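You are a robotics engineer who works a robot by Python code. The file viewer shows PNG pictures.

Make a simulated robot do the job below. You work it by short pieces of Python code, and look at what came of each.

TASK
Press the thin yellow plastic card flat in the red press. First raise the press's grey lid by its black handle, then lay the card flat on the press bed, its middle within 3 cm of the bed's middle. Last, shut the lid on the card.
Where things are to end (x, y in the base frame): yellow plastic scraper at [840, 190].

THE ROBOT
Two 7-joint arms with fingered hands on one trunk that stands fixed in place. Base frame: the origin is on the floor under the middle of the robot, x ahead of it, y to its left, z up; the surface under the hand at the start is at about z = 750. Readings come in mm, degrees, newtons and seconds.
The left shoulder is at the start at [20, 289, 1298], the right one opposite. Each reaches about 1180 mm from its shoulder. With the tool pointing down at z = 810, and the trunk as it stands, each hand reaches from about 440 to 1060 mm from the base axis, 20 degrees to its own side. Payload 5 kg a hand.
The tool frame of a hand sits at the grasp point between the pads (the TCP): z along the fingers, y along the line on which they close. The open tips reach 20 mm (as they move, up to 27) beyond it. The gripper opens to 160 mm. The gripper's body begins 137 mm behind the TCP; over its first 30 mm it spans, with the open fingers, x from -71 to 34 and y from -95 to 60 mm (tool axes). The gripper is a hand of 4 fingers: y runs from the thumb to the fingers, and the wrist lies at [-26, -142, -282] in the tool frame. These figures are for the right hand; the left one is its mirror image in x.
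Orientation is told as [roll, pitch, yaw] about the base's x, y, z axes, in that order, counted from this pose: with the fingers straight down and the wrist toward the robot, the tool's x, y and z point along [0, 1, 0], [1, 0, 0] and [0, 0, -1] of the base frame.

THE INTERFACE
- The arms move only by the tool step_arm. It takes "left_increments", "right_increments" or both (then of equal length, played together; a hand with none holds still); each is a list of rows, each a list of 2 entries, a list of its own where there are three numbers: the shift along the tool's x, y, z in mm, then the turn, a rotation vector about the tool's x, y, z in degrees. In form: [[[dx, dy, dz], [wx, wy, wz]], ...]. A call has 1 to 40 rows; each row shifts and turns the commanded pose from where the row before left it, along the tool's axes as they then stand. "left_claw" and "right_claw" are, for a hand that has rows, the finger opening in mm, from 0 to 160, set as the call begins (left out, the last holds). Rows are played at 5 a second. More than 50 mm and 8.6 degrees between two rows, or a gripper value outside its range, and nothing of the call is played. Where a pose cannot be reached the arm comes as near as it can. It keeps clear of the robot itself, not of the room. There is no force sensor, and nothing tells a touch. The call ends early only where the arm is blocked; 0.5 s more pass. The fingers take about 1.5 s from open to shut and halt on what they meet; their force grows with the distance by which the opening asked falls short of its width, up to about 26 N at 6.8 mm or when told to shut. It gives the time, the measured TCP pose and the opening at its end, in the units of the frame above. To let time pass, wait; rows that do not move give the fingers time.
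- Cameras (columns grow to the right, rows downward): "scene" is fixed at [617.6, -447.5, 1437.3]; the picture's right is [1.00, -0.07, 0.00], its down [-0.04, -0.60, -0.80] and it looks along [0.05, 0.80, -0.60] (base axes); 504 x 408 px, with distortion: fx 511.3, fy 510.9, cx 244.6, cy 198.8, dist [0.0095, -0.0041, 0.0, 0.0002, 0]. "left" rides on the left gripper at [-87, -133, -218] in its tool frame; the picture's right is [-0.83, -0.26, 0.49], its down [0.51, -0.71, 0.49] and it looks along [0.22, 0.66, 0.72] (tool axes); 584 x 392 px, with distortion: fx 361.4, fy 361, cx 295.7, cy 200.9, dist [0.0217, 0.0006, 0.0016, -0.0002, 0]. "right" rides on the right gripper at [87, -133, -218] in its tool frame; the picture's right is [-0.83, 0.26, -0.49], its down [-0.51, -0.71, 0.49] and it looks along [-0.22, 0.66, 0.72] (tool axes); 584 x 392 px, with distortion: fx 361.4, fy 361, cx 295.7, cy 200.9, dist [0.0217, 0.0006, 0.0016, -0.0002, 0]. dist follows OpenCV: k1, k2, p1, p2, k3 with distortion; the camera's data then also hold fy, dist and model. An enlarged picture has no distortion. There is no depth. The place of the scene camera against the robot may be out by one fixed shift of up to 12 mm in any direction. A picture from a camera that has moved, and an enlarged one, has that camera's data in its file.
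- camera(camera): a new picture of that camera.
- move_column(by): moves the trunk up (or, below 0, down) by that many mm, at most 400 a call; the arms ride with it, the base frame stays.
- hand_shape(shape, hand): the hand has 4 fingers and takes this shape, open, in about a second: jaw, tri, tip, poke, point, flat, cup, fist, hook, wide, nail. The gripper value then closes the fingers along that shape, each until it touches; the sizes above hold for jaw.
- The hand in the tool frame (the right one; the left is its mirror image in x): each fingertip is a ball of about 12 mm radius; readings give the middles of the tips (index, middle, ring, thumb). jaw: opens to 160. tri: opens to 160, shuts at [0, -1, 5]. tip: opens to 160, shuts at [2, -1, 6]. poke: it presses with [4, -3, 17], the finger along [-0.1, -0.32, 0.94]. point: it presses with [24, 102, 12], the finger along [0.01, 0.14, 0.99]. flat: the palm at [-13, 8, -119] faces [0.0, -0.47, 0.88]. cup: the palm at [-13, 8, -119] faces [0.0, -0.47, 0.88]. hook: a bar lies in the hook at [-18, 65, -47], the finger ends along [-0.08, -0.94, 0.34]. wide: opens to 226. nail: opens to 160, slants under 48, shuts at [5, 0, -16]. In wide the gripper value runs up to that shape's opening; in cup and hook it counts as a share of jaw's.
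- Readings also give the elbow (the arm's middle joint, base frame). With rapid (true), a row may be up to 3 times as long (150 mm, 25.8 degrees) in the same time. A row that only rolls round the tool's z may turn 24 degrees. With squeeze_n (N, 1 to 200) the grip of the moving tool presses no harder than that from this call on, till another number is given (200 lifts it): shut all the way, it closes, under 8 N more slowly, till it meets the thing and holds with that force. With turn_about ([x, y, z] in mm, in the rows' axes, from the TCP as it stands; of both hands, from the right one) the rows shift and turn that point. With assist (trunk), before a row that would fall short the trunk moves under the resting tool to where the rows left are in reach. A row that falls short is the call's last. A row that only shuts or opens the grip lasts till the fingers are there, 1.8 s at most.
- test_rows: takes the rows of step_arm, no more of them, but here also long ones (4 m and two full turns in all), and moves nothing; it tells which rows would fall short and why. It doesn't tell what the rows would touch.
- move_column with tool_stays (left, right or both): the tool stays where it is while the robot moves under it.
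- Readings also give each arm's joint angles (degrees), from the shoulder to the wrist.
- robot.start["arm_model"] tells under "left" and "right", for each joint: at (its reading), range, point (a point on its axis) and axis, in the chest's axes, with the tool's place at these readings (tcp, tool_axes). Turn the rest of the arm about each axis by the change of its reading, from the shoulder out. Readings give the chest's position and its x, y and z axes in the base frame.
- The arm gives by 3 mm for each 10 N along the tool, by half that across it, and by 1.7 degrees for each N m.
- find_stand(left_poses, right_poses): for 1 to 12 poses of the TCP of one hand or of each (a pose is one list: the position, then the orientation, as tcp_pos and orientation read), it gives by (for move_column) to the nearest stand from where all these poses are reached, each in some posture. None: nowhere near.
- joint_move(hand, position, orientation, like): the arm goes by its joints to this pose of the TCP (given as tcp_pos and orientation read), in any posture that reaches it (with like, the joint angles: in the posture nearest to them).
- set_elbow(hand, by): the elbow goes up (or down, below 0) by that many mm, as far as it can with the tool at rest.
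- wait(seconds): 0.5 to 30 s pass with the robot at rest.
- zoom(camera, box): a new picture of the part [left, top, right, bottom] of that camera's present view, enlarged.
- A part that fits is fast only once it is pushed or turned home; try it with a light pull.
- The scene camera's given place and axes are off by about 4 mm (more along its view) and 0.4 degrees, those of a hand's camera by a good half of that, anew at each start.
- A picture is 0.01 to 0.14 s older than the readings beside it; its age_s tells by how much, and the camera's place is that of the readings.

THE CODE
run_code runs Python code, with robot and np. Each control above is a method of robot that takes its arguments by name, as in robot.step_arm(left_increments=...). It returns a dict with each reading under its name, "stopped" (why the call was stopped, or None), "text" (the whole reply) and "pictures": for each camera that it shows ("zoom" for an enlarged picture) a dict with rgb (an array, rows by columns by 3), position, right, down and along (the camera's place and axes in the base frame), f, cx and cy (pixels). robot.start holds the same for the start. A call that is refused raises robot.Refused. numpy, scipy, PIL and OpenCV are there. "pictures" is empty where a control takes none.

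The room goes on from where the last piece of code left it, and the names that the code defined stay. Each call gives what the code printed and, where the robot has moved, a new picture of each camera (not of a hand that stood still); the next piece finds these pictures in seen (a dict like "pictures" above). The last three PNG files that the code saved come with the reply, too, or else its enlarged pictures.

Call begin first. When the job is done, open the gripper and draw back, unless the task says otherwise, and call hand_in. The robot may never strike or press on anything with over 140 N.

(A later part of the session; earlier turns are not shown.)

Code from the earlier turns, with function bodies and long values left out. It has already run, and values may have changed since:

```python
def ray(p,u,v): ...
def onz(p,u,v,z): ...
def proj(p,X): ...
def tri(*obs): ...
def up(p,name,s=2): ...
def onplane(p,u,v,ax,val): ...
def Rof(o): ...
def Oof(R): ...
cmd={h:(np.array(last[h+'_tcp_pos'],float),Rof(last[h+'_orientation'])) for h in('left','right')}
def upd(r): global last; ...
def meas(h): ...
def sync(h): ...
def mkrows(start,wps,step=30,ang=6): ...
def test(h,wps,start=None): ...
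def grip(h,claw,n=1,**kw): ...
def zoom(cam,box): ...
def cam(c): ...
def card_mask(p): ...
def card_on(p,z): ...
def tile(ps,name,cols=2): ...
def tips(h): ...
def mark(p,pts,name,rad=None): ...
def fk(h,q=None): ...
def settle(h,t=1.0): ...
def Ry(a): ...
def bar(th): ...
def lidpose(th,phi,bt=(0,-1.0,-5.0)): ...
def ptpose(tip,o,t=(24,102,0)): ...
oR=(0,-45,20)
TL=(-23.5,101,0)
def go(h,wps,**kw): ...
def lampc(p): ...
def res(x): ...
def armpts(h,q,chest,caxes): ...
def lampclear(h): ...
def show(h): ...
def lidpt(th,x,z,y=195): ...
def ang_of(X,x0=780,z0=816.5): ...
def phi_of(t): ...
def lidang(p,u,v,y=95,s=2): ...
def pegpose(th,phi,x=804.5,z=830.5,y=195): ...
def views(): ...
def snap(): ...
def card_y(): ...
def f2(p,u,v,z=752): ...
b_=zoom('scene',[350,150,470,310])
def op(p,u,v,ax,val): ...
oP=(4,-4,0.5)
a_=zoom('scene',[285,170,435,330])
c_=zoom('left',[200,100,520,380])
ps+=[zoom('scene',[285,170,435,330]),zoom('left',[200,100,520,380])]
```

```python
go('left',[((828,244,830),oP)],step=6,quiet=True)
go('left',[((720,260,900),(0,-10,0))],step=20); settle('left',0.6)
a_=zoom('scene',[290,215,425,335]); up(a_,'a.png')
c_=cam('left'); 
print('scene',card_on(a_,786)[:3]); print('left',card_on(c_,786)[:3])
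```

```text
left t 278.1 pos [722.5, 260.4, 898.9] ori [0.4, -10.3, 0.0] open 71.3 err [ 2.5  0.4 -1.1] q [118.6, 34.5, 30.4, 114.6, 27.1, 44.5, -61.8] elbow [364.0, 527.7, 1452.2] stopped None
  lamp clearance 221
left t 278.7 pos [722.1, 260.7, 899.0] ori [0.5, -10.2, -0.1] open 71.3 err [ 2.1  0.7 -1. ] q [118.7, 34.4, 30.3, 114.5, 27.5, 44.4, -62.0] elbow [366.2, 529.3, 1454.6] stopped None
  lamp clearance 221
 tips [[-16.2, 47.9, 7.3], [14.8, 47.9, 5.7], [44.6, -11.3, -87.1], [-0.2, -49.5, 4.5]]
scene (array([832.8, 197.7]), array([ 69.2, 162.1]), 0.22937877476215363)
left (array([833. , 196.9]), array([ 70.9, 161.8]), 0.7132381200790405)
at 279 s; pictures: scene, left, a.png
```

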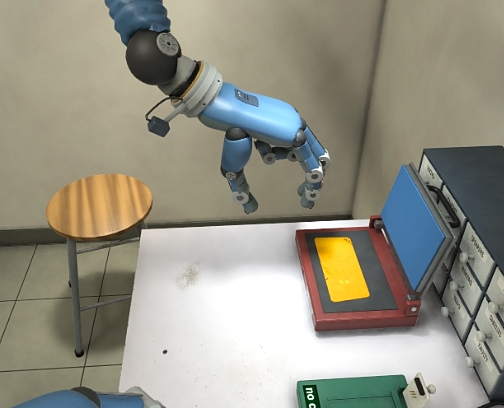

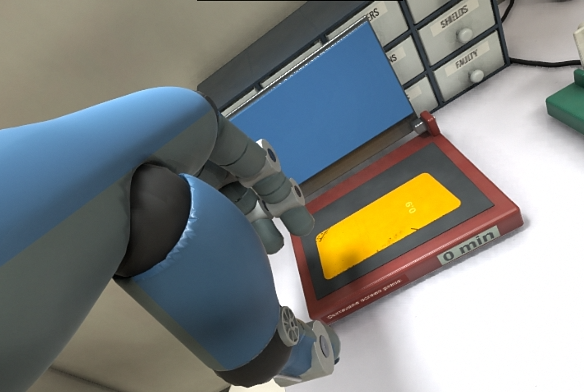

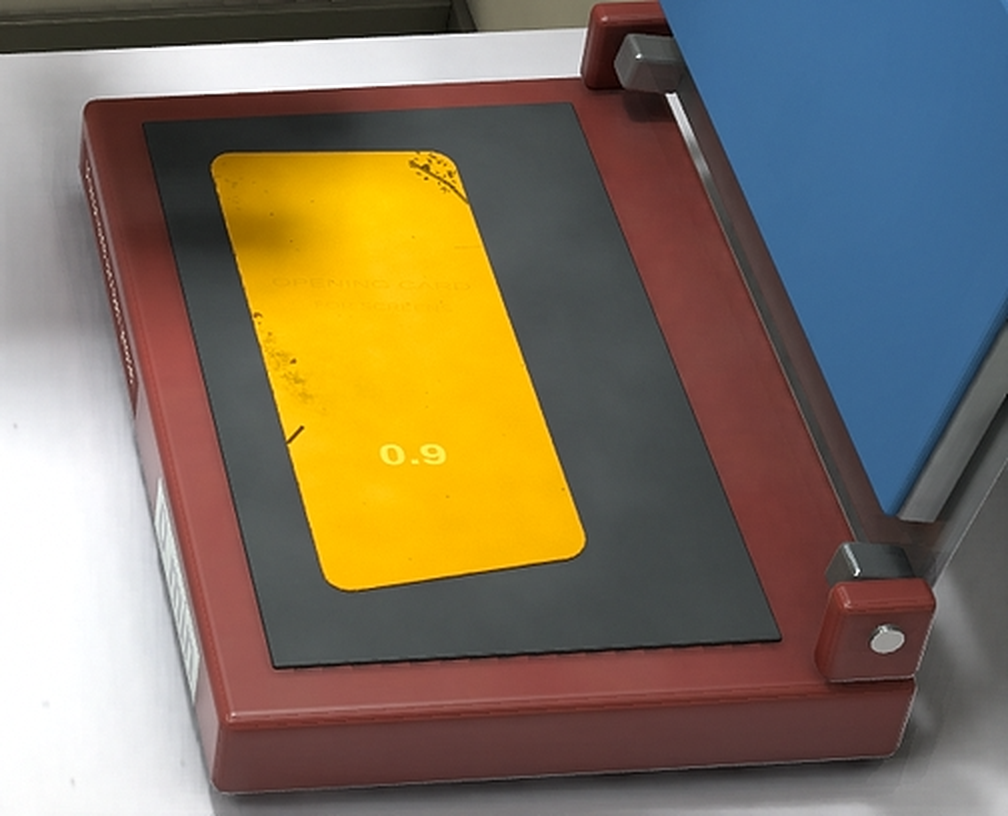

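```python
go('left',[((700,280,980),(0,-20,0))],step=25,quiet=True)
upd(robot.hand_shape(shape='point',hand='left'))
go('right',[ptpose((700,-40,1000),oR),ptpose((790,115,915),oR)],step=30,quiet=True)
go('right',[ptpose((858,130,903),oR)],step=12,quiet=True); settle('right',0.6); print(tips('right')[0])
go('left',[ptpose((850,240,990),(0,-20,0),TL),ptpose((965,215,985),(0,-14,0),TL)],step=20)
r=upd(robot.set_elbow(hand='left',by=-40)); show('left')
go('left',[pegpose(99,2,x=752,y=212)],step=8); settle('left',0.8); print(tips('left')[0])
s1=zoom('scene',[385,160,465,250]); up(s1,'a.png')
```

```text
right t 288.6 pos [794.4, 83.4, 830.3] ori [0.3, -45.5, 19.9] open 153.7 err [-4.   0.6 -0.6] q [86.3, 6.4, 42.0, 89.4, -17.9, 69.4, -40.5] elbow [463.0, -317.0, 1243.4] stopped None
  lamp clearance 477
 tips [[24.1, 99.8, -0.2], [-16.2, -11.3, -89.4], [-45.6, -14.4, -98.3], [30.0, 49.1, -41.8]]
[851.8 129.8 901.7]
left t 291.7 pos [868.5, 237.2, 961.1] ori [-0.1, -14.4, -0.1] open 153.8 err [ 1.5 -1.3  0.5] q [118.7, 24.3, 31.4, 94.1, 38.9, 32.7, -68.5] elbow [398.7, 455.5, 1470.5] stopped None
  lamp clearance 117
left t 292.8 pos [869.6, 236.5, 960.1] ori [0.2, -14.2, 0.1] open 153.8 err [ 2.6 -2.  -0.5] q [112.6, 30.8, 43.0, 93.8, 41.4, 39.1, -81.2] elbow [393.9, 497.6, 1427.4] stopped None
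  lamp clearance 131
left t 294.0 pos [885.8, 235.5, 962.6] ori [-0.1, -1.9, -0.1] open 153.8 err [ 2.5 -0.5  1.7] q [115.0, 23.1, 37.9, 79.9, 81.1, 31.6, -111.7] elbow [413.7, 446.3, 1453.4] stopped None
  lamp clearance 71
left t 294.8 pos [885.9, 235.3, 962.3] ori [0.0, -2.1, -0.1] open 153.8 err [ 2.6 -0.7  1.4] q [115.0, 23.0, 37.8, 80.1, 80.4, 31.5, -110.9] elbow [413.8, 448.4, 1452.5] stopped None
  lamp clearance 71
 tips [[-23.0, 100.4, 0.5], [16.8, -12.4, -90.0], [43.6, -15.4, -98.3], [-29.8, 48.0, -42.0]]
[986.2 212.1 965.5]
at 295 s; pictures: scene, right, left, a.png
```

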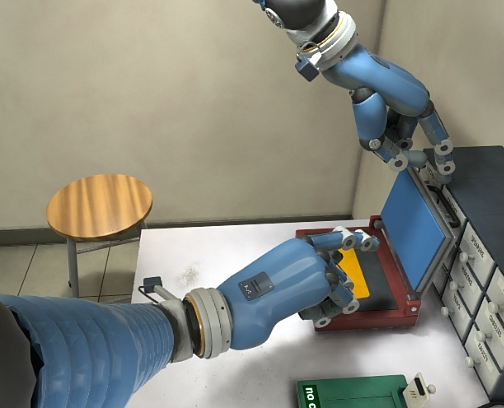

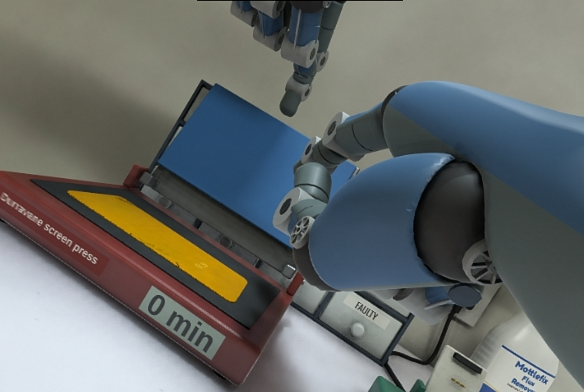

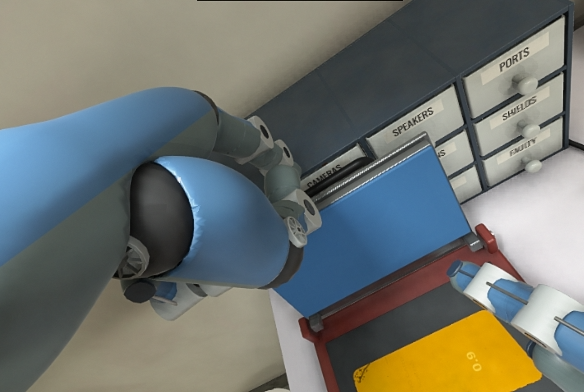

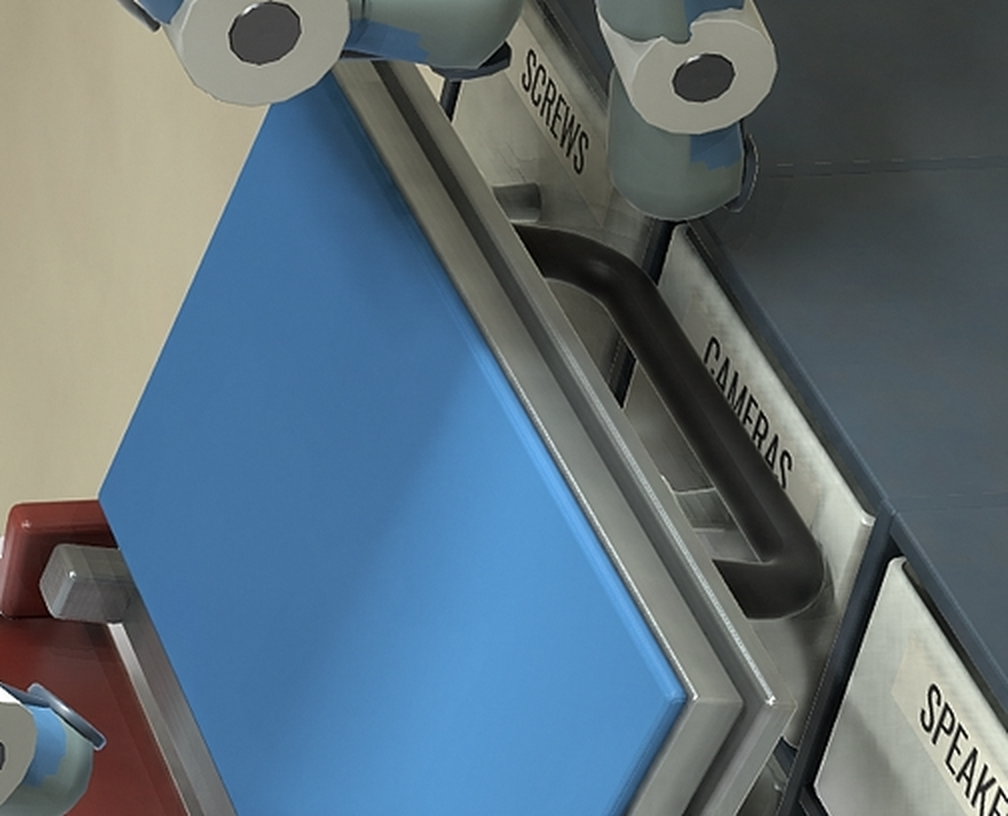

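```python
go('left',[pegpose(98.4,-6,x=782,y=212)],step=8,quiet=True)
go('left',[pegpose(98.3,phi_of(98.3),x=799,y=212)],step=3,quiet=True); settle('left',0.6)
ps=[zoom('scene',[365,150,465,260])]
go('left',[pegpose(97,phi_of(97),x=800,y=212),pegpose(94,phi_of(94),x=802,y=212),pegpose(91,phi_of(91),x=804,y=212)],step=3,quiet=True); settle('left',0.6)
ps.append(zoom('scene',[365,150,465,260])); tile(ps,'t.png')
```

```text
left t 298.0 pos [877.9, 236.2, 932.9] ori [0.0, 7.1, 0.1] open 0.1 err [2.8 0.2 1.4] q [109.7, 21.8, 42.4, 70.6, 98.7, 38.3, -131.0] elbow [428.4, 432.5, 1415.3] stopped None
  lamp clearance 74
 tips [[-24.5, 101.1, 0.2], [16.8, -12.4, -90.0], [43.6, -15.4, -98.3], [-29.8, 48.0, -42.0]]
left t 300.8 pos [859.4, 234.5, 925.4] ori [0.2, 3.1, 0.2] open 153.5 err [ 0.7 -1.5  1.2] q [113.3, 22.1, 36.9, 79.4, 87.2, 32.4, -115.9] elbow [416.1, 438.0, 1437.8] stopped None
  lamp clearance 87
 tips [[-24.2, 98.9, -0.3], [16.8, -12.4, -90.0], [43.6, -15.4, -98.3], [-29.8, 48.0, -42.0]]
at 301 s; pictures: scene, left, t.png
```

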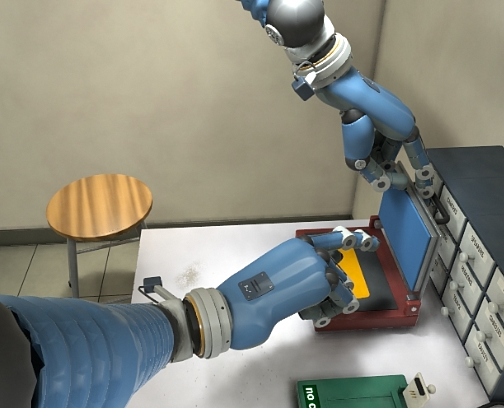

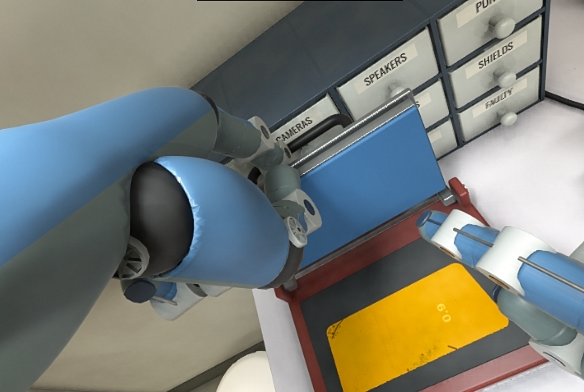

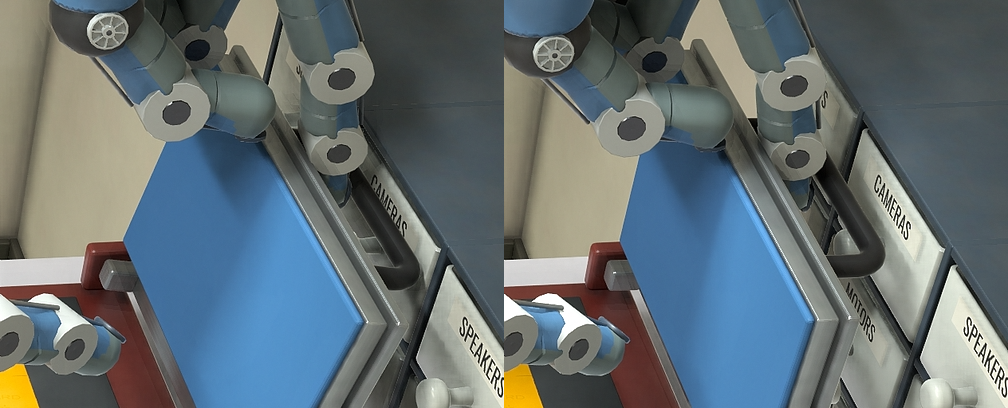

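```python
go('left',[pegpose(t,phi_of(t),x=805,y=y) for t,y in ((88,210),(85,208),(82,206),(79,204),(76,202),(73,200),(70,198))],step=3,quiet=True); settle('left',0.6)
ps=[zoom('scene',[345,130,465,260])]
go('left',[pegpose(t,phi_of(t),x=805,y=198) for t in (68,66.5,65.3)],step=2,quiet=True); settle('left',0.6); show('right')
ps.append(zoom('scene',[345,130,465,260])); tile(ps,'t.png')
```

```text
left t 306.2 pos [815.2, 220.6, 906.4] ori [0.4, -9.8, -0.1] open 153.5 err [ 0.2 -1.4  1.1] q [112.3, 28.7, 38.8, 98.8, 39.7, 40.1, -74.2] elbow [405.9, 481.9, 1424.3] stopped None
  lamp clearance 161
 tips [[-23.0, 100.2, -0.4], [16.8, -12.4, -90.0], [43.6, -15.4, -98.3], [-29.8, 48.0, -42.0]]
left t 308.9 pos [808.1, 220.8, 900.3] ori [-0.1, -12.5, -0.1] open 153.7 err [ 2.3 -1.2  1.3] q [110.7, 30.7, 40.0, 101.6, 32.5, 43.2, -69.8] elbow [400.1, 497.0, 1414.7] stopped None
  lamp clearance 181
 tips [[-24.0, 99.7, -0.6], [16.8, -12.4, -90.0], [43.6, -15.4, -98.3], [-29.8, 48.0, -42.0]]
right t 308.9 pos [792.7, 82.8, 829.4] ori [0.0, -45.8, 20.5] open 153.7 err [-5.7  0.  -1.5] q [86.0, 6.3, 41.6, 89.4, -18.7, 69.8, -40.3] elbow [464.0, -313.6, 1242.6] stopped None
  lamp clearance 479
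at 309 s; pictures: scene, left, t.png
```

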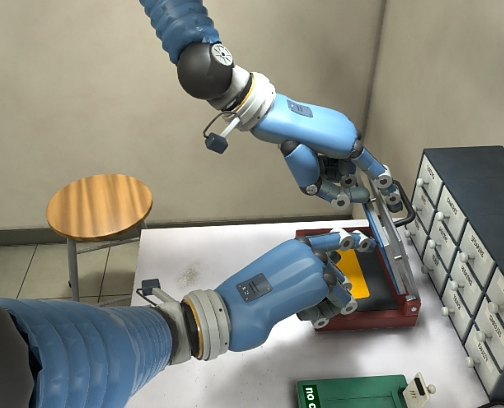

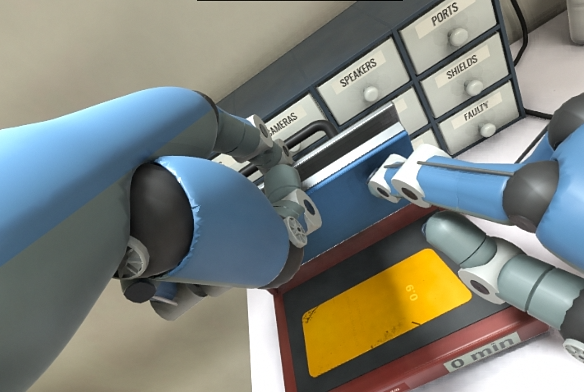

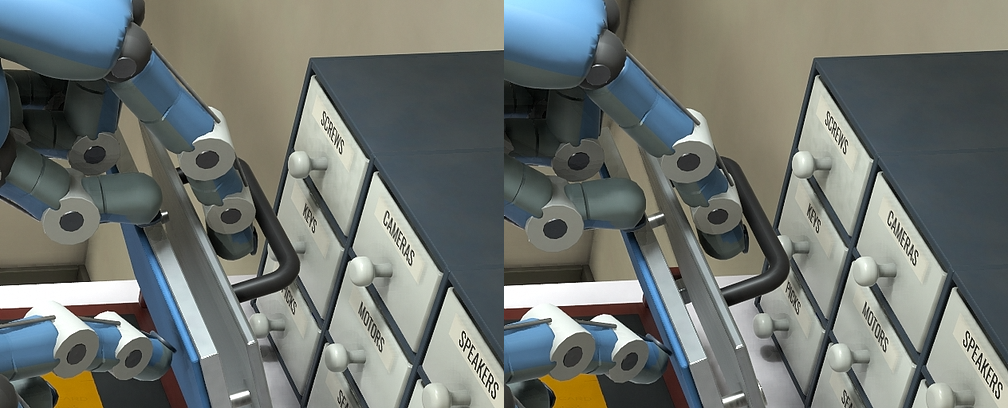

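```python
go('left',[pegpose(65.6,12,x=780,y=198)],step=4,quiet=True)
go('left',[pegpose(66,12,x=740,y=198)],step=10,quiet=True)
go('left',[((745,230,1005),(0,-12,0))],step=15)
upd(robot.hand_shape(shape='tri',hand='left')); grip('left',30,n=2,squeeze_n=18); settle('left',0.6)
s1=zoom('scene',[335,130,455,260]); up(s1,'a.png')
```

```text
left t 313.5 pos [747.4, 228.8, 1006.2] ori [0.3, -12.1, -0.2] open 153.7 err [ 2.4 -1.2  1.2] q [125.6, 34.9, 37.5, 115.0, 41.7, 46.5, -74.1] elbow [342.7, 529.4, 1496.7] stopped None
  lamp clearance 150
left t 317.6 pos [747.1, 228.8, 1006.7] ori [0.3, -12.0, -0.2] open 30.2 err [ 2.1 -1.2  1.7] q [125.8, 34.8, 37.4, 115.0, 42.0, 46.4, -74.2] elbow [345.4, 525.7, 1497.4] stopped None
  lamp clearance 149
 tips [[-14.7, 25.8, 7.3], [16.1, 26.9, 5.6], [44.3, -10.9, -87.0], [0.1, -27.7, 3.9]]
left t 318.2 pos [747.1, 228.8, 1006.7] ori [0.4, -12.0, -0.2] open 30.2 err [ 2.1 -1.2  1.7] q [125.8, 34.8, 37.4, 115.0, 42.0, 46.4, -74.2] elbow [345.4, 525.7, 1497.4] stopped None
  lamp clearance 149
 tips [[-14.7, 25.8, 7.3], [16.1, 26.9, 5.6], [44.3, -10.9, -87.0], [0.1, -27.7, 3.9]]
at 318 s; pictures: scene, right, left, a.png
```

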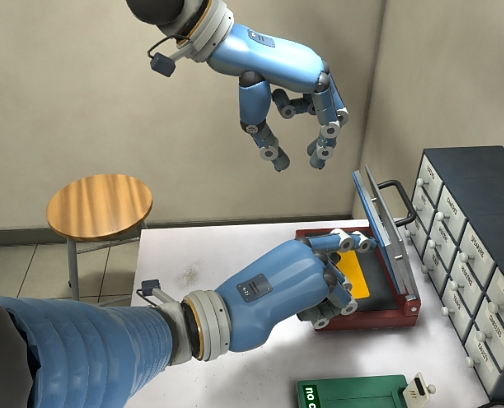

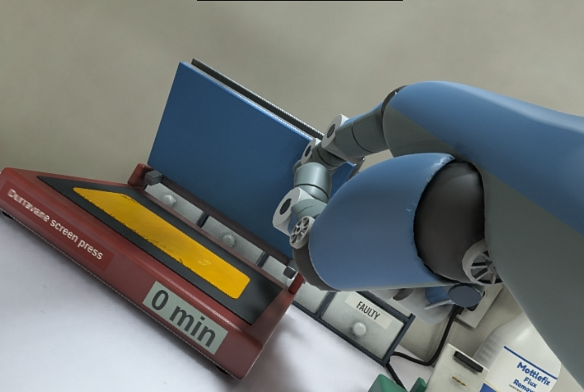

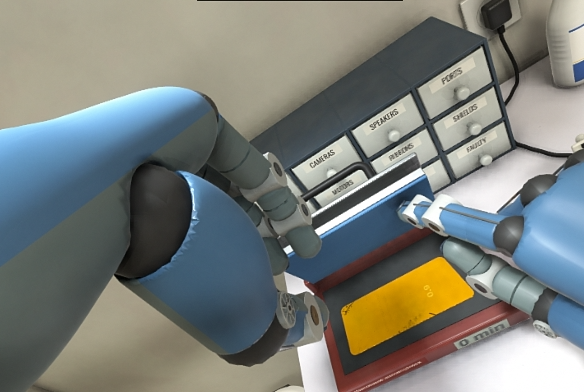

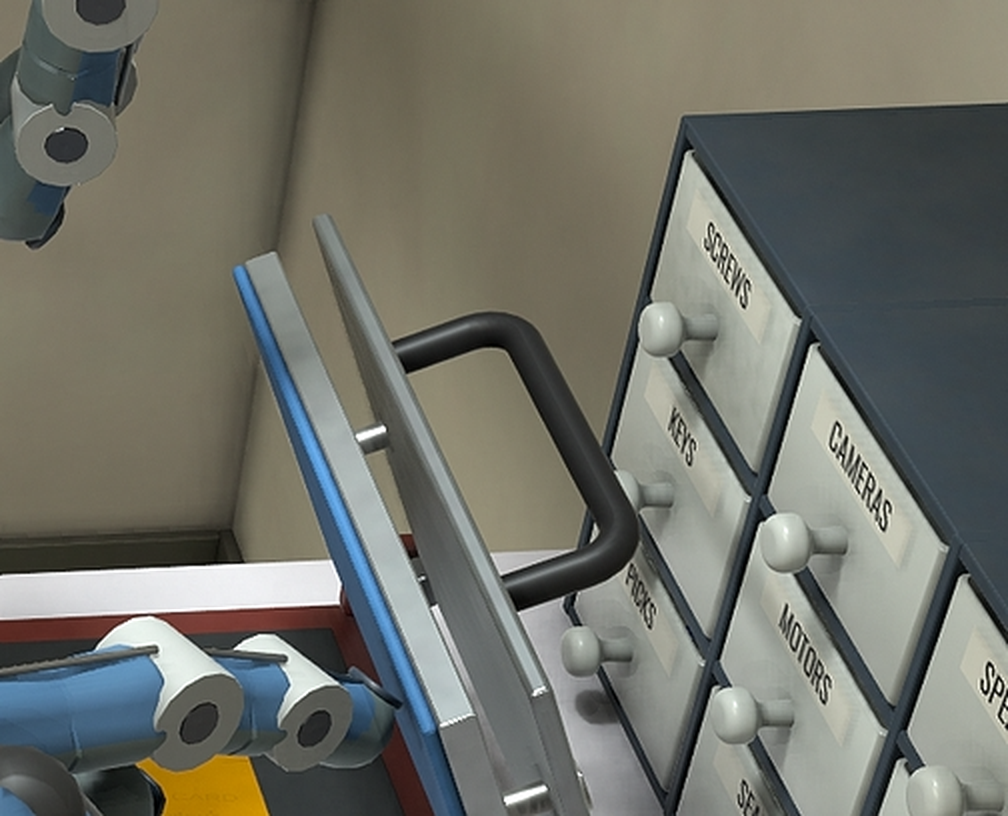

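```python
TH=(0,-28.5,4.5)
def thpose(th,phi,x,z=833.5,t=TH): return ptpose(lidpt(th,x,z),(0,-phi,0),t)
go('left',[thpose(66,10,750)],step=15)
r=upd(robot.set_elbow(hand='left',by=-70)); show('left')
go('left',[thpose(66,3,765)],step=6); settle('left',0.7); print(tips('left'))
s1=zoom('scene',[335,130,455,260]); T=tips('left')
mark(s1,[T[0],T[3],lidpt(66,797.5,851.5),lidpt(66.3,798,834)],'a.png',[12,13,5,13])
```

```text
left t 321.4 pos [915.7, 193.8, 983.6] ori [0.1, -10.1, 0.1] open 30.2 err [ 2.8 -1.2  0.9] q [115.3, 19.1, 37.6, 80.6, 64.5, 31.3, -93.1] elbow [418.8, 414.5, 1455.9] stopped None
  lamp clearance 60
left t 322.9 pos [915.5, 193.9, 984.0] ori [0.2, -10.2, 0.1] open 30.2 err [ 2.6 -1.1  1.3] q [104.7, 27.9, 58.4, 80.8, 57.4, 43.8, -104.0] elbow [423.9, 476.2, 1383.2] stopped None
  lamp clearance 88
left t 324.3 pos [922.1, 194.1, 967.4] ori [0.2, -3.0, -0.1] open 30.2 err [ 2.1 -0.9  1.8] q [103.0, 24.4, 59.2, 71.4, 73.2, 44.1, -118.8] elbow [433.0, 445.3, 1376.4] stopped None
  lamp clearance 77
left t 325.0 pos [921.9, 194.1, 967.3] ori [0.1, -3.0, 0.0] open 30.2 err [ 1.9 -0.9  1.7] q [103.1, 24.5, 59.1, 71.5, 73.0, 44.0, -118.6] elbow [431.9, 446.2, 1376.7] stopped None
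  lamp clearance 77
 tips [[-15.1, 26.6, 6.7], [16.1, 26.9, 5.6], [44.3, -10.9, -87.0], [0.1, -27.7, 3.9]]
[[ 948.8  179.   962. ]
 [ 949.1  210.2  963.1]
 [ 906.5  238.2 1053.7]
 [ 894.4  194.2  962. ]]
at 325 s; pictures: scene, right, left, a.png
```

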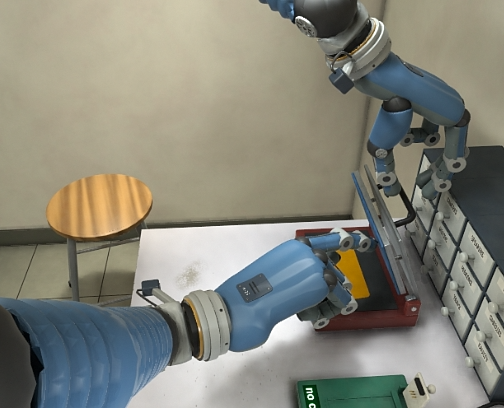

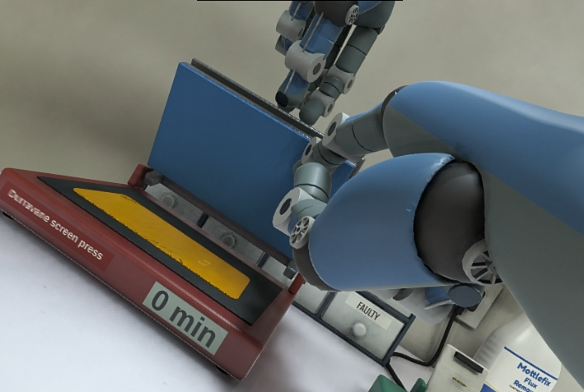

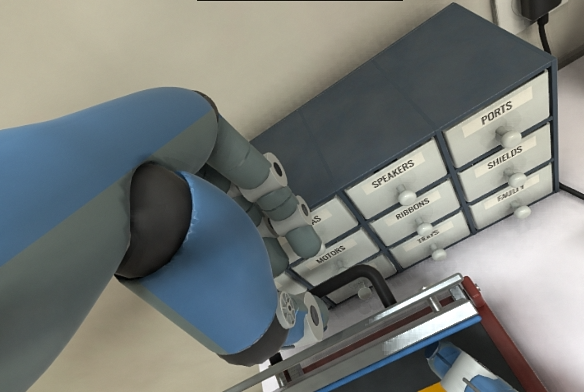

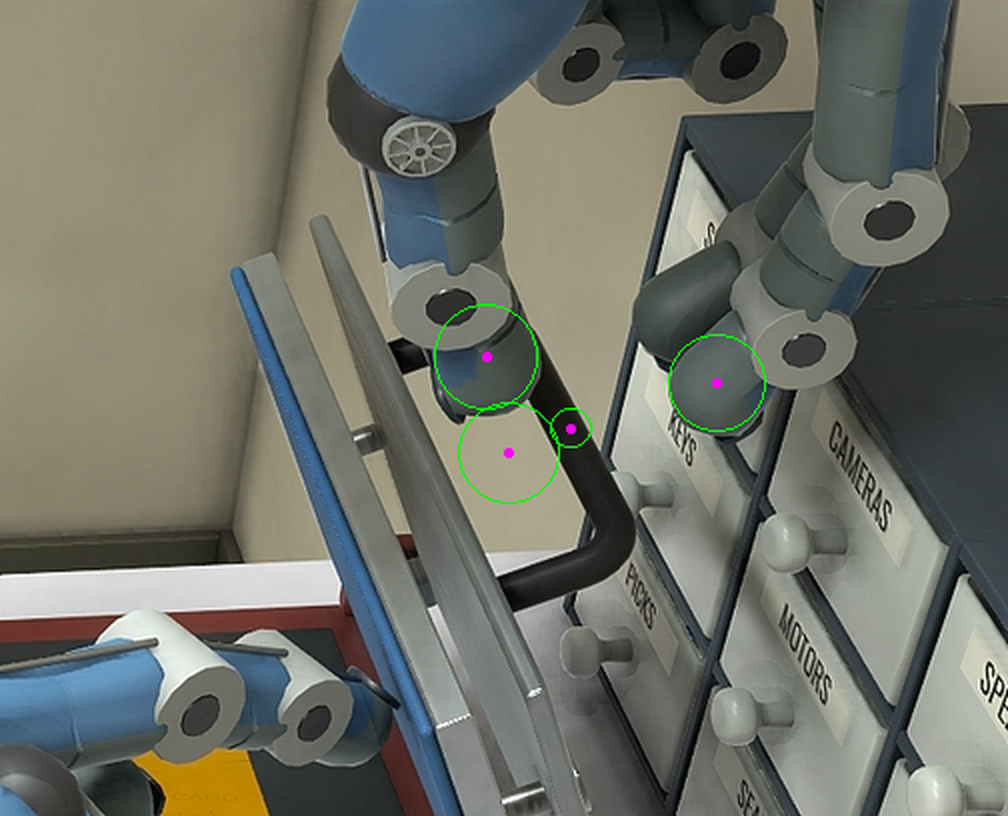

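```python
go('left',[thpose(66,0,782),thpose(65.8,-3,799)],step=4); settle('left',0.6)
ps=[zoom('scene',[345,140,465,260]),zoom('left',[240,200,420,350])]
P,R=cmd['left']; yt=R[:,1]
go('left',[(P-4*yt,R)],claw=21,step=2,quiet=True)
go('left',[(P-8*yt,R)],claw=12,step=2,quiet=True)
go('left',[(P-10*yt,R)],claw=0,step=1,quiet=True); settle('left',1.0)
print(cmd['left'][0],lidpose(67,-3)[0],lidpose(69,-3)[0])
ps+=[zoom('scene',[345,140,465,260]),zoom('left',[240,200,420,350])]
tile(ps,'t.png')
```

```text
left t 327.6 pos [935.7, 193.4, 931.6] ori [0.1, 2.8, 0.3] open 28.7 err [ 1.9 -1.6  0.1] q [98.1, 20.2, 61.6, 59.4, 83.6, 46.0, -131.2] elbow [449.3, 415.8, 1344.8] stopped None
  lamp clearance 92
left t 328.2 pos [935.6, 193.0, 931.4] ori [0.0, 2.5, 0.4] open 29.3 err [ 1.8 -2.  -0.1] q [98.2, 20.2, 61.4, 59.7, 83.3, 45.8, -130.7] elbow [449.3, 415.8, 1344.8] stopped None
  lamp clearance 92
 tips [[-15.1, 26.6, 6.7], [14.2, 26.5, 6.1], [44.3, -10.9, -87.0], [0.7, -28.9, 4.3]]
left t 332.8 pos [923.8, 193.7, 927.4] ori [0.1, 3.2, 0.4] open 5.1 err [-0.  -1.3 -4.7] q [98.8, 21.2, 60.9, 62.4, 82.6, 46.0, -129.2] elbow [443.7, 422.8, 1345.9] stopped None
  lamp clearance 93
 tips [[-15.4, 10.1, 5.0], [15.7, 9.9, 4.4], [44.9, -6.6, -103.3], [0.5, -9.6, 3.4]]
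[923.8 195.  932.1] [924.5 195.  932.3] [929.4 195.  932.3]
at 333 s; pictures: scene, left, t.png
```

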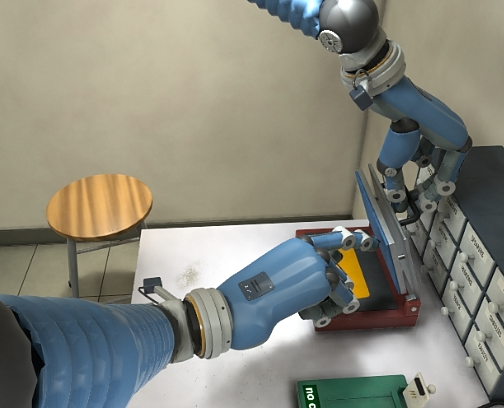

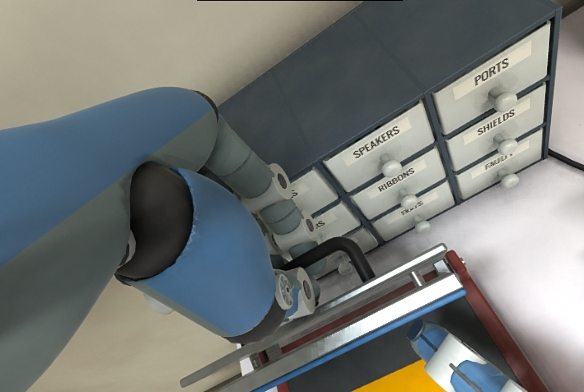

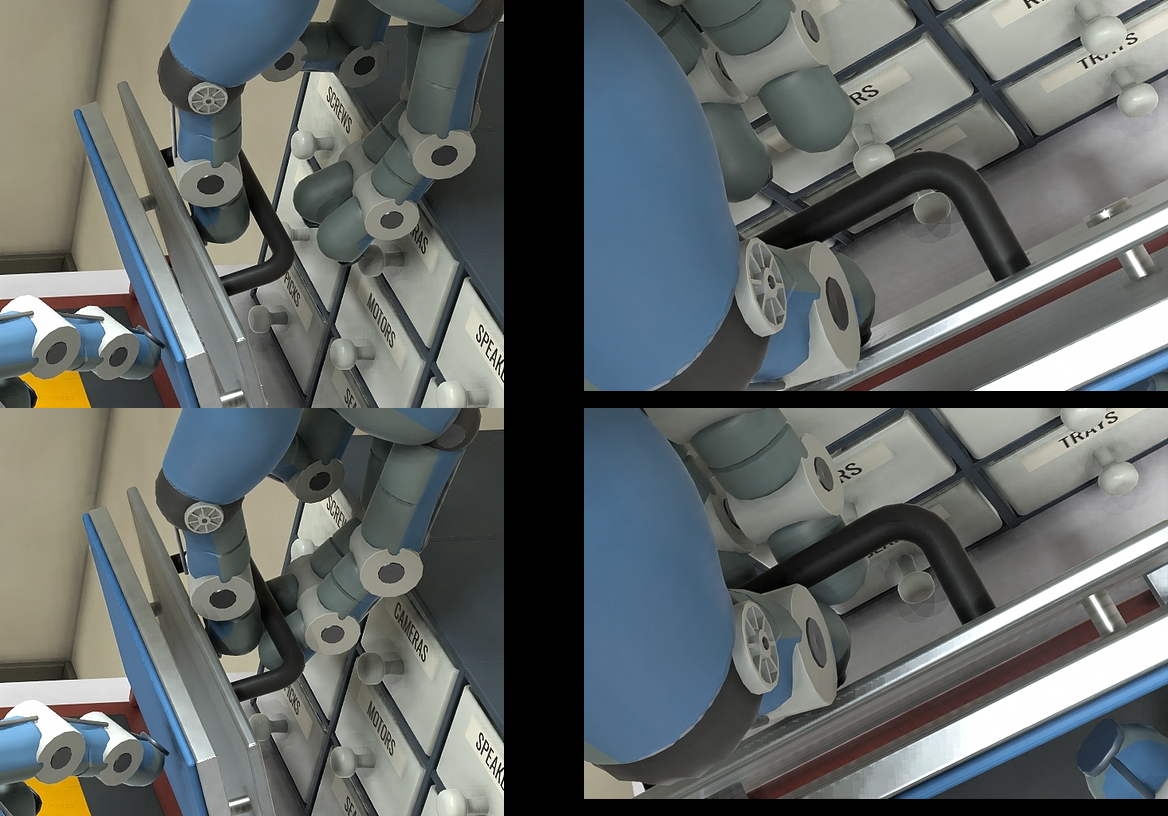

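```python
X,a=lidang(ps[2],249,336,95,1); print(X,a)
p,R=meas('left'); print('bar in tool',R.T@(bar(a)-p))
BT=(0,0.5,-9.5)
go('left',[lidpose(68.5,-3,BT)],step=2,quiet=True); settle('left',0.6)
go('right',[ptpose((825,120,903),oR)],step=6,quiet=True)
ps=[zoom('scene',[345,140,465,260])]
go('right',[ptpose((770,90,925),oR),ptpose((700,-40,1000),oR),((500,-270,970),(0,-5,38))],step=30)
settle('left',0.5)
ps.append(zoom('scene',[290,140,465,335])); tile(ps,'t.png')
```

```text
[886.2  95.  940.4] 67.60114058147532
bar in tool [  1.3   0.9 -10. ]
left t 334.3 pos [926.9, 194.2, 926.7] ori [-0.1, 3.1, 0.3] open 4.8 err [ 0.5 -0.8 -1.2] q [98.4, 20.9, 61.1, 61.4, 82.9, 45.9, -129.8] elbow [447.0, 419.7, 1342.4] stopped None
  lamp clearance 95
 tips [[-15.2, 8.9, 3.5], [16.5, 8.8, 3.8], [44.9, -6.6, -103.3], [0.2, -9.8, 2.1]]
right t 341.0 pos [495.5, -271.6, 965.6] ori [-0.1, -5.5, 38.0] open 153.6 err [-4.5 -1.6 -4.4] q [150.4, 38.5, -1.5, 138.6, -24.2, 16.5, -42.3] elbow [226.9, -564.9, 1584.4] stopped None
  lamp clearance 620
left t 341.5 pos [926.9, 193.7, 926.5] ori [0.2, 3.1, 0.3] open 3.5 err [ 0.5 -1.3 -1.4] q [98.0, 20.8, 61.6, 60.9, 82.8, 46.1, -130.3] elbow [449.8, 422.3, 1341.2] stopped None
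  lamp clearance 95
 tips [[-14.3, 9.0, 3.7], [16.5, 8.8, 3.8], [44.9, -6.6, -103.3], [0.5, -10.1, 4.3]]
at 342 s; pictures: scene, right, left, t.png
```

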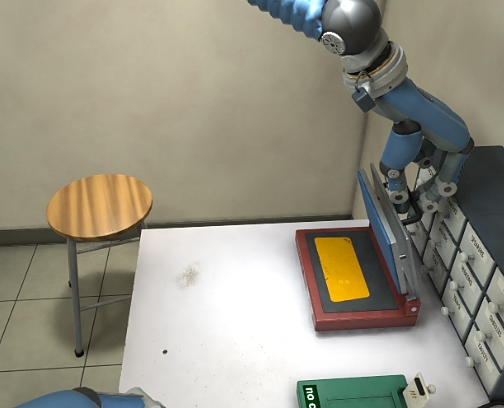

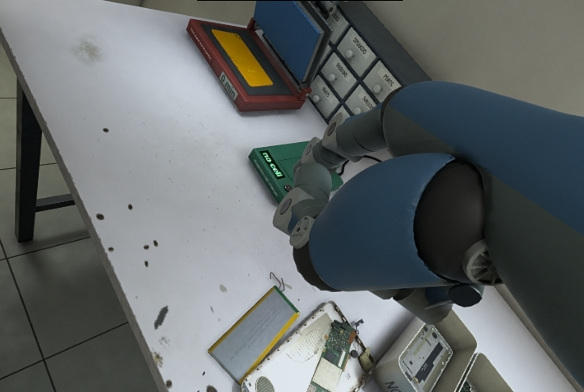

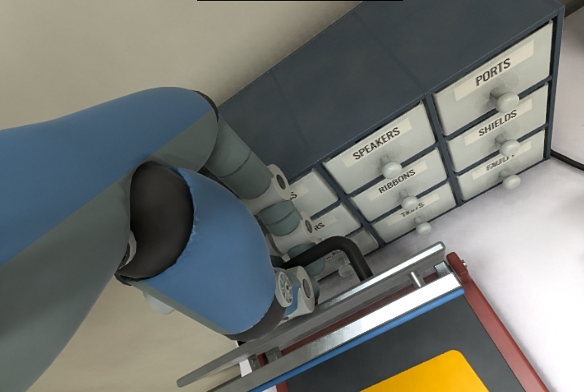

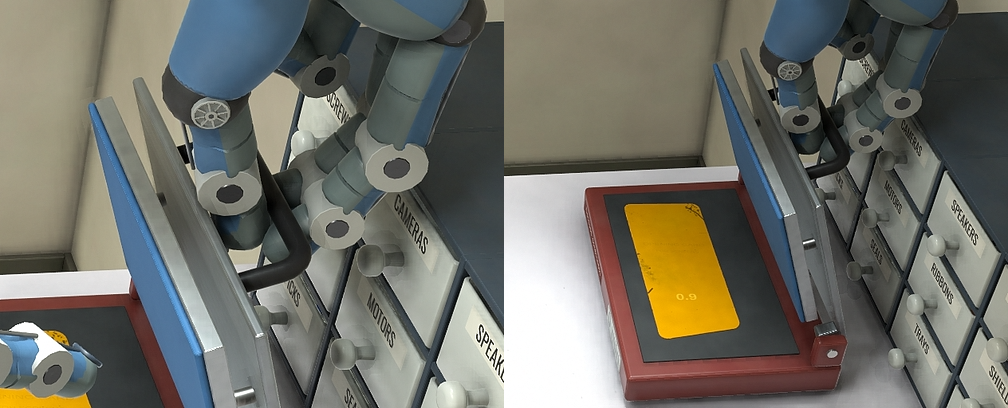

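```python
def psi(t): return np.interp(t,[0,35,68.5],[55,55,65.5])
def arc(ts): return [lidpose(t,psi(t)-t,BT) for t in ts]
test('left',arc(np.arange(66,-0.1,-3)))
go('left',arc(np.arange(66,34.9,-2.58)),step=8); settle('left',0.5)
ps=[zoom('scene',[280,130,455,335]),zoom('left',[240,200,420,350])]
tile(ps,'t.png')
```

```text
every row is in reach
left fingertips at the last pose, as now bent (base frame): [[815.0, 180.0, 851.0], [815.0, 210.0, 851.0], [718.0, 239.0, 900.0], [803.0, 194.0, 836.0]]
left t 344.7 pos [851.2, 192.4, 903.5] ori [0.2, -20.1, 0.0] open 0.1 err [-2.4 -2.6 -2.9] q [96.8, 34.2, 57.4, 97.1, 22.5, 51.6, -76.8] elbow [406.7, 517.6, 1322.8] stopped None
  lamp clearance 209
left t 345.2 pos [851.1, 192.4, 903.4] ori [0.1, -19.9, -0.1] open 0.1 err [-2.5 -2.6 -3. ] q [96.9, 34.2, 57.4, 97.0, 22.9, 51.4, -77.0] elbow [405.1, 514.0, 1325.3] stopped None
  lamp clearance 208
 tips [[-15.0, 7.1, 5.0], [15.9, 6.2, 3.5], [44.9, -6.6, -103.3], [-0.1, -11.1, 4.5]]
at 345 s; pictures: scene, left, t.png
```

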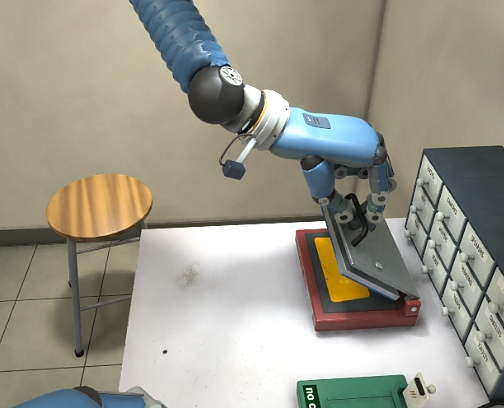

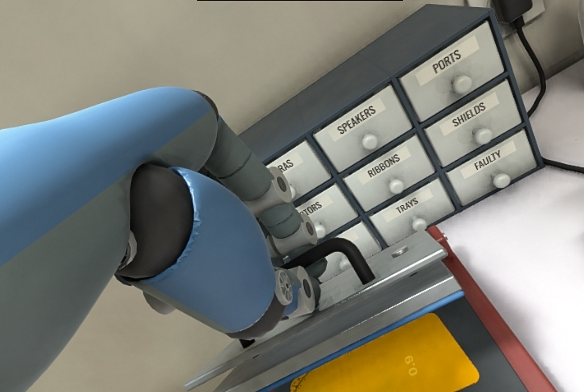

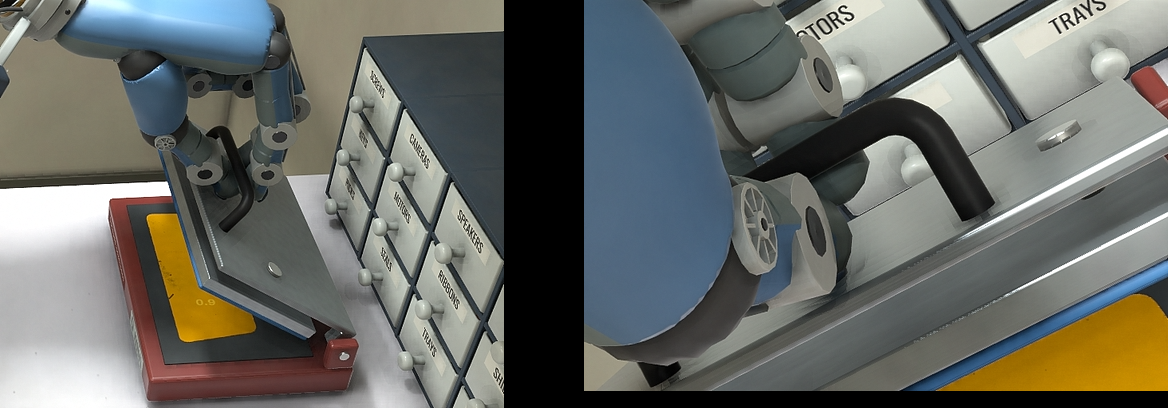

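```python
go('left',arc(np.arange(32,7.9,-3)),step=8); settle('left',0.5)
ps=[zoom('scene',[280,190,435,340]),zoom('left',[240,200,520,392])]
go('left',arc([6.5,5,4,3,2,1]),step=3); settle('left',0.8)
ps+=[zoom('scene',[280,190,435,340]),zoom('left',[240,200,520,392])]
tile(ps,'t.png')
```

```text
left t 347.5 pos [809.9, 192.0, 854.9] ori [0.7, -47.2, -0.7] open 0.1 err [-2.8 -3.  -7.1] q [78.7, 35.6, 56.1, 101.6, -25.0, 75.3, -54.0] elbow [389.3, 524.8, 1203.1] stopped None
  lamp clearance 366
left t 348.0 pos [809.9, 192.0, 854.9] ori [0.8, -47.1, -0.7] open 0.1 err [-2.8 -3.  -7.1] q [78.7, 35.6, 56.1, 101.6, -24.9, 75.2, -54.1] elbow [388.1, 525.1, 1201.8] stopped None
  lamp clearance 366
 tips [[-13.6, 6.7, 4.0], [15.9, 6.2, 3.5], [44.9, -6.6, -103.3], [-0.1, -11.1, 4.5]]
left t 350.0 pos [806.6, 194.2, 844.4] ori [0.5, -54.1, -0.3] open 0.1 err [ 0.8 -0.8 -3.3] q [74.5, 33.5, 54.8, 97.7, -33.3, 81.3, -49.6] elbow [389.6, 513.6, 1174.9] stopped None
  lamp clearance 389
left t 350.8 pos [806.6, 194.2, 844.3] ori [0.5, -54.1, -0.3] open 0.1 err [ 0.8 -0.8 -3.4] q [74.5, 33.5, 54.8, 97.7, -33.2, 81.3, -49.6] elbow [389.6, 513.6, 1174.9] stopped None
  lamp clearance 389
 tips [[-13.6, 6.7, 4.0], [15.9, 6.2, 3.5], [44.9, -6.6, -103.3], [-0.1, -11.1, 4.5]]
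at 351 s; pictures: scene, left, t.png
```

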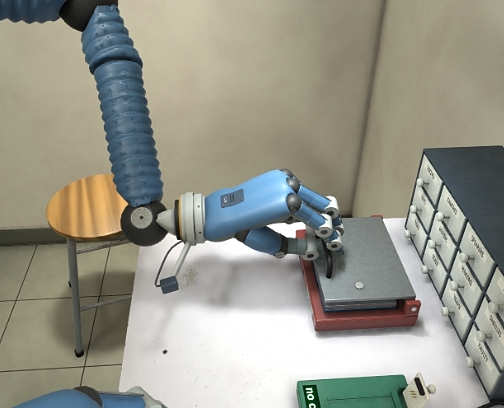

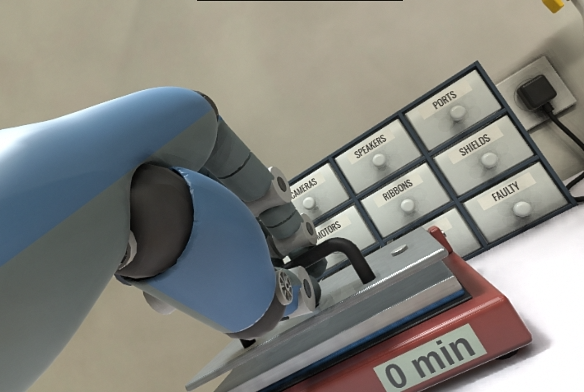

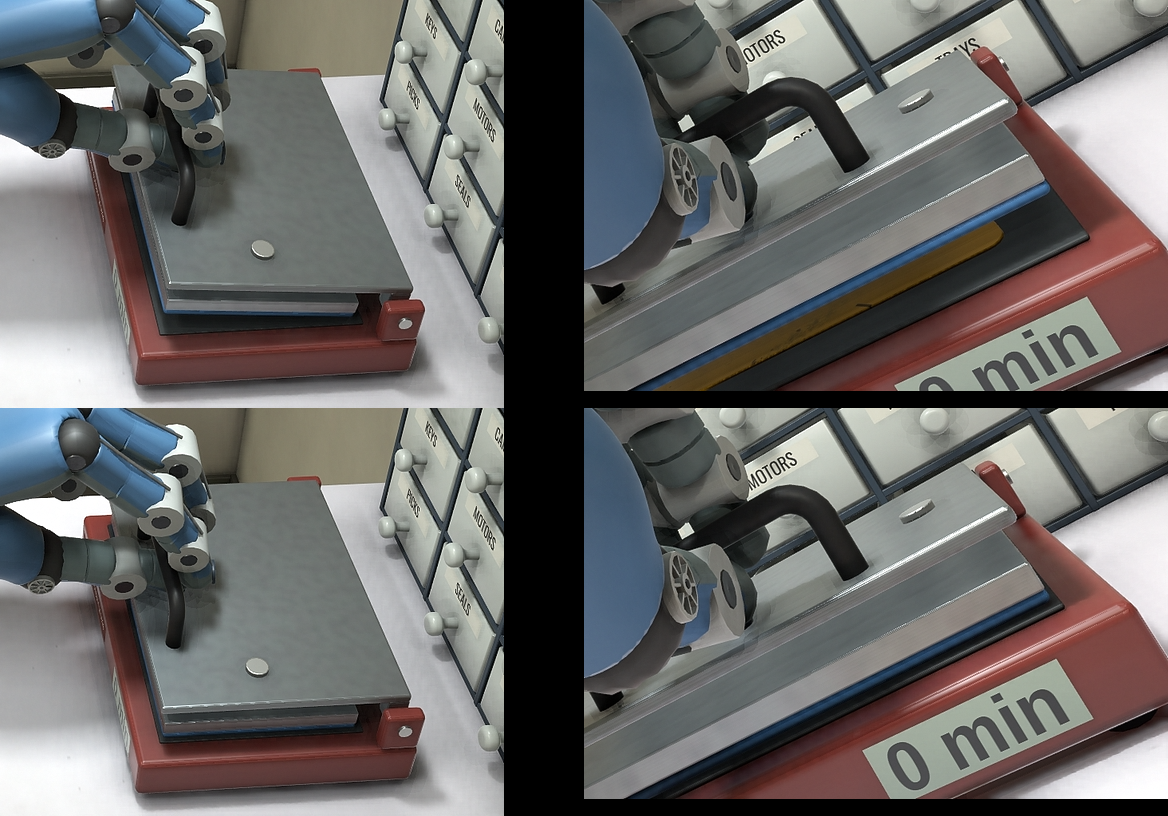

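```python
o55=(0,-55,0)
go('left',arc([0,-0.6]),step=2); settle('left',0.6)
P=cmd['left'][0].copy(); Pf=np.array([810,195,860.])
for f,w_ in ((0.3,11),(0.65,21),(1.0,30)):
    go('left',[(P+(Pf-P)*f,o55)],claw=w_,step=3,quiet=True)
settle('left',0.8); print(tips('left'))
ps=[zoom('scene',[280,190,380,290]),zoom('left',[240,200,420,350])]
go('left',[((785,195,860.5),o55),((755,195,862),o55)],step=5); settle('left',0.5)
ps+=[zoom('scene',[280,190,435,340]),zoom('left',[240,200,560,392])]
tile(ps,'t.png')
```

```text
left t 351.8 pos [806.4, 194.1, 844.3] ori [0.6, -55.6, -0.2] open 0.1 err [ 1.9 -0.9 -0.1] q [73.8, 33.1, 54.5, 96.9, -34.8, 82.5, -48.9] elbow [388.3, 508.5, 1170.0] stopped None
  lamp clearance 393
left t 352.4 pos [806.4, 194.1, 844.3] ori [0.6, -55.6, -0.2] open 0.1 err [ 1.9 -0.9 -0.1] q [73.8, 33.0, 54.5, 96.9, -34.8, 82.5, -48.8] elbow [389.8, 512.2, 1167.5] stopped None
  lamp clearance 392
 tips [[-13.6, 6.7, 4.0], [15.9, 6.2, 3.5], [44.9, -6.6, -103.3], [-0.1, -11.1, 4.5]]
left t 357.2 pos [811.3, 194.1, 859.8] ori [0.8, -55.0, -0.3] open 31.8 err [ 1.3 -0.9 -0.2] q [75.1, 34.1, 55.5, 98.3, -33.7, 81.2, -50.3] elbow [389.7, 514.8, 1179.9] stopped None
  lamp clearance 386
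 tips [[-15.4, 26.5, 6.2], [16.1, 27.3, 5.4], [44.9, -11.3, -86.9], [0.9, -30.6, 4.6]]
[[831.7 178.7 877.8]
 [831.3 210.2 879.2]
 [733.4 238.2 900.7]
 [797.5 195.1 832.1]]
left t 361.5 pos [757.2, 193.4, 862.5] ori [0.8, -55.0, -0.3] open 31.0 err [ 2.2 -1.6  0.5] q [74.1, 36.5, 54.3, 106.0, -35.8, 86.9, -52.7] elbow [378.6, 531.5, 1179.0] stopped None
  lamp clearance 407
left t 362.0 pos [757.2, 193.4, 862.4] ori [0.8, -55.0, -0.3] open 31.0 err [ 2.2 -1.6  0.4] q [74.1, 36.5, 54.3, 106.0, -35.8, 86.9, -52.7] elbow [378.6, 531.5, 1179.0] stopped None
  lamp clearance 407
 tips [[-15.4, 26.5, 6.2], [16.1, 27.3, 5.4], [44.9, -11.3, -86.9], [0.9, -28.2, 3.5]]
at 362 s; pictures: scene, left, t.png
```

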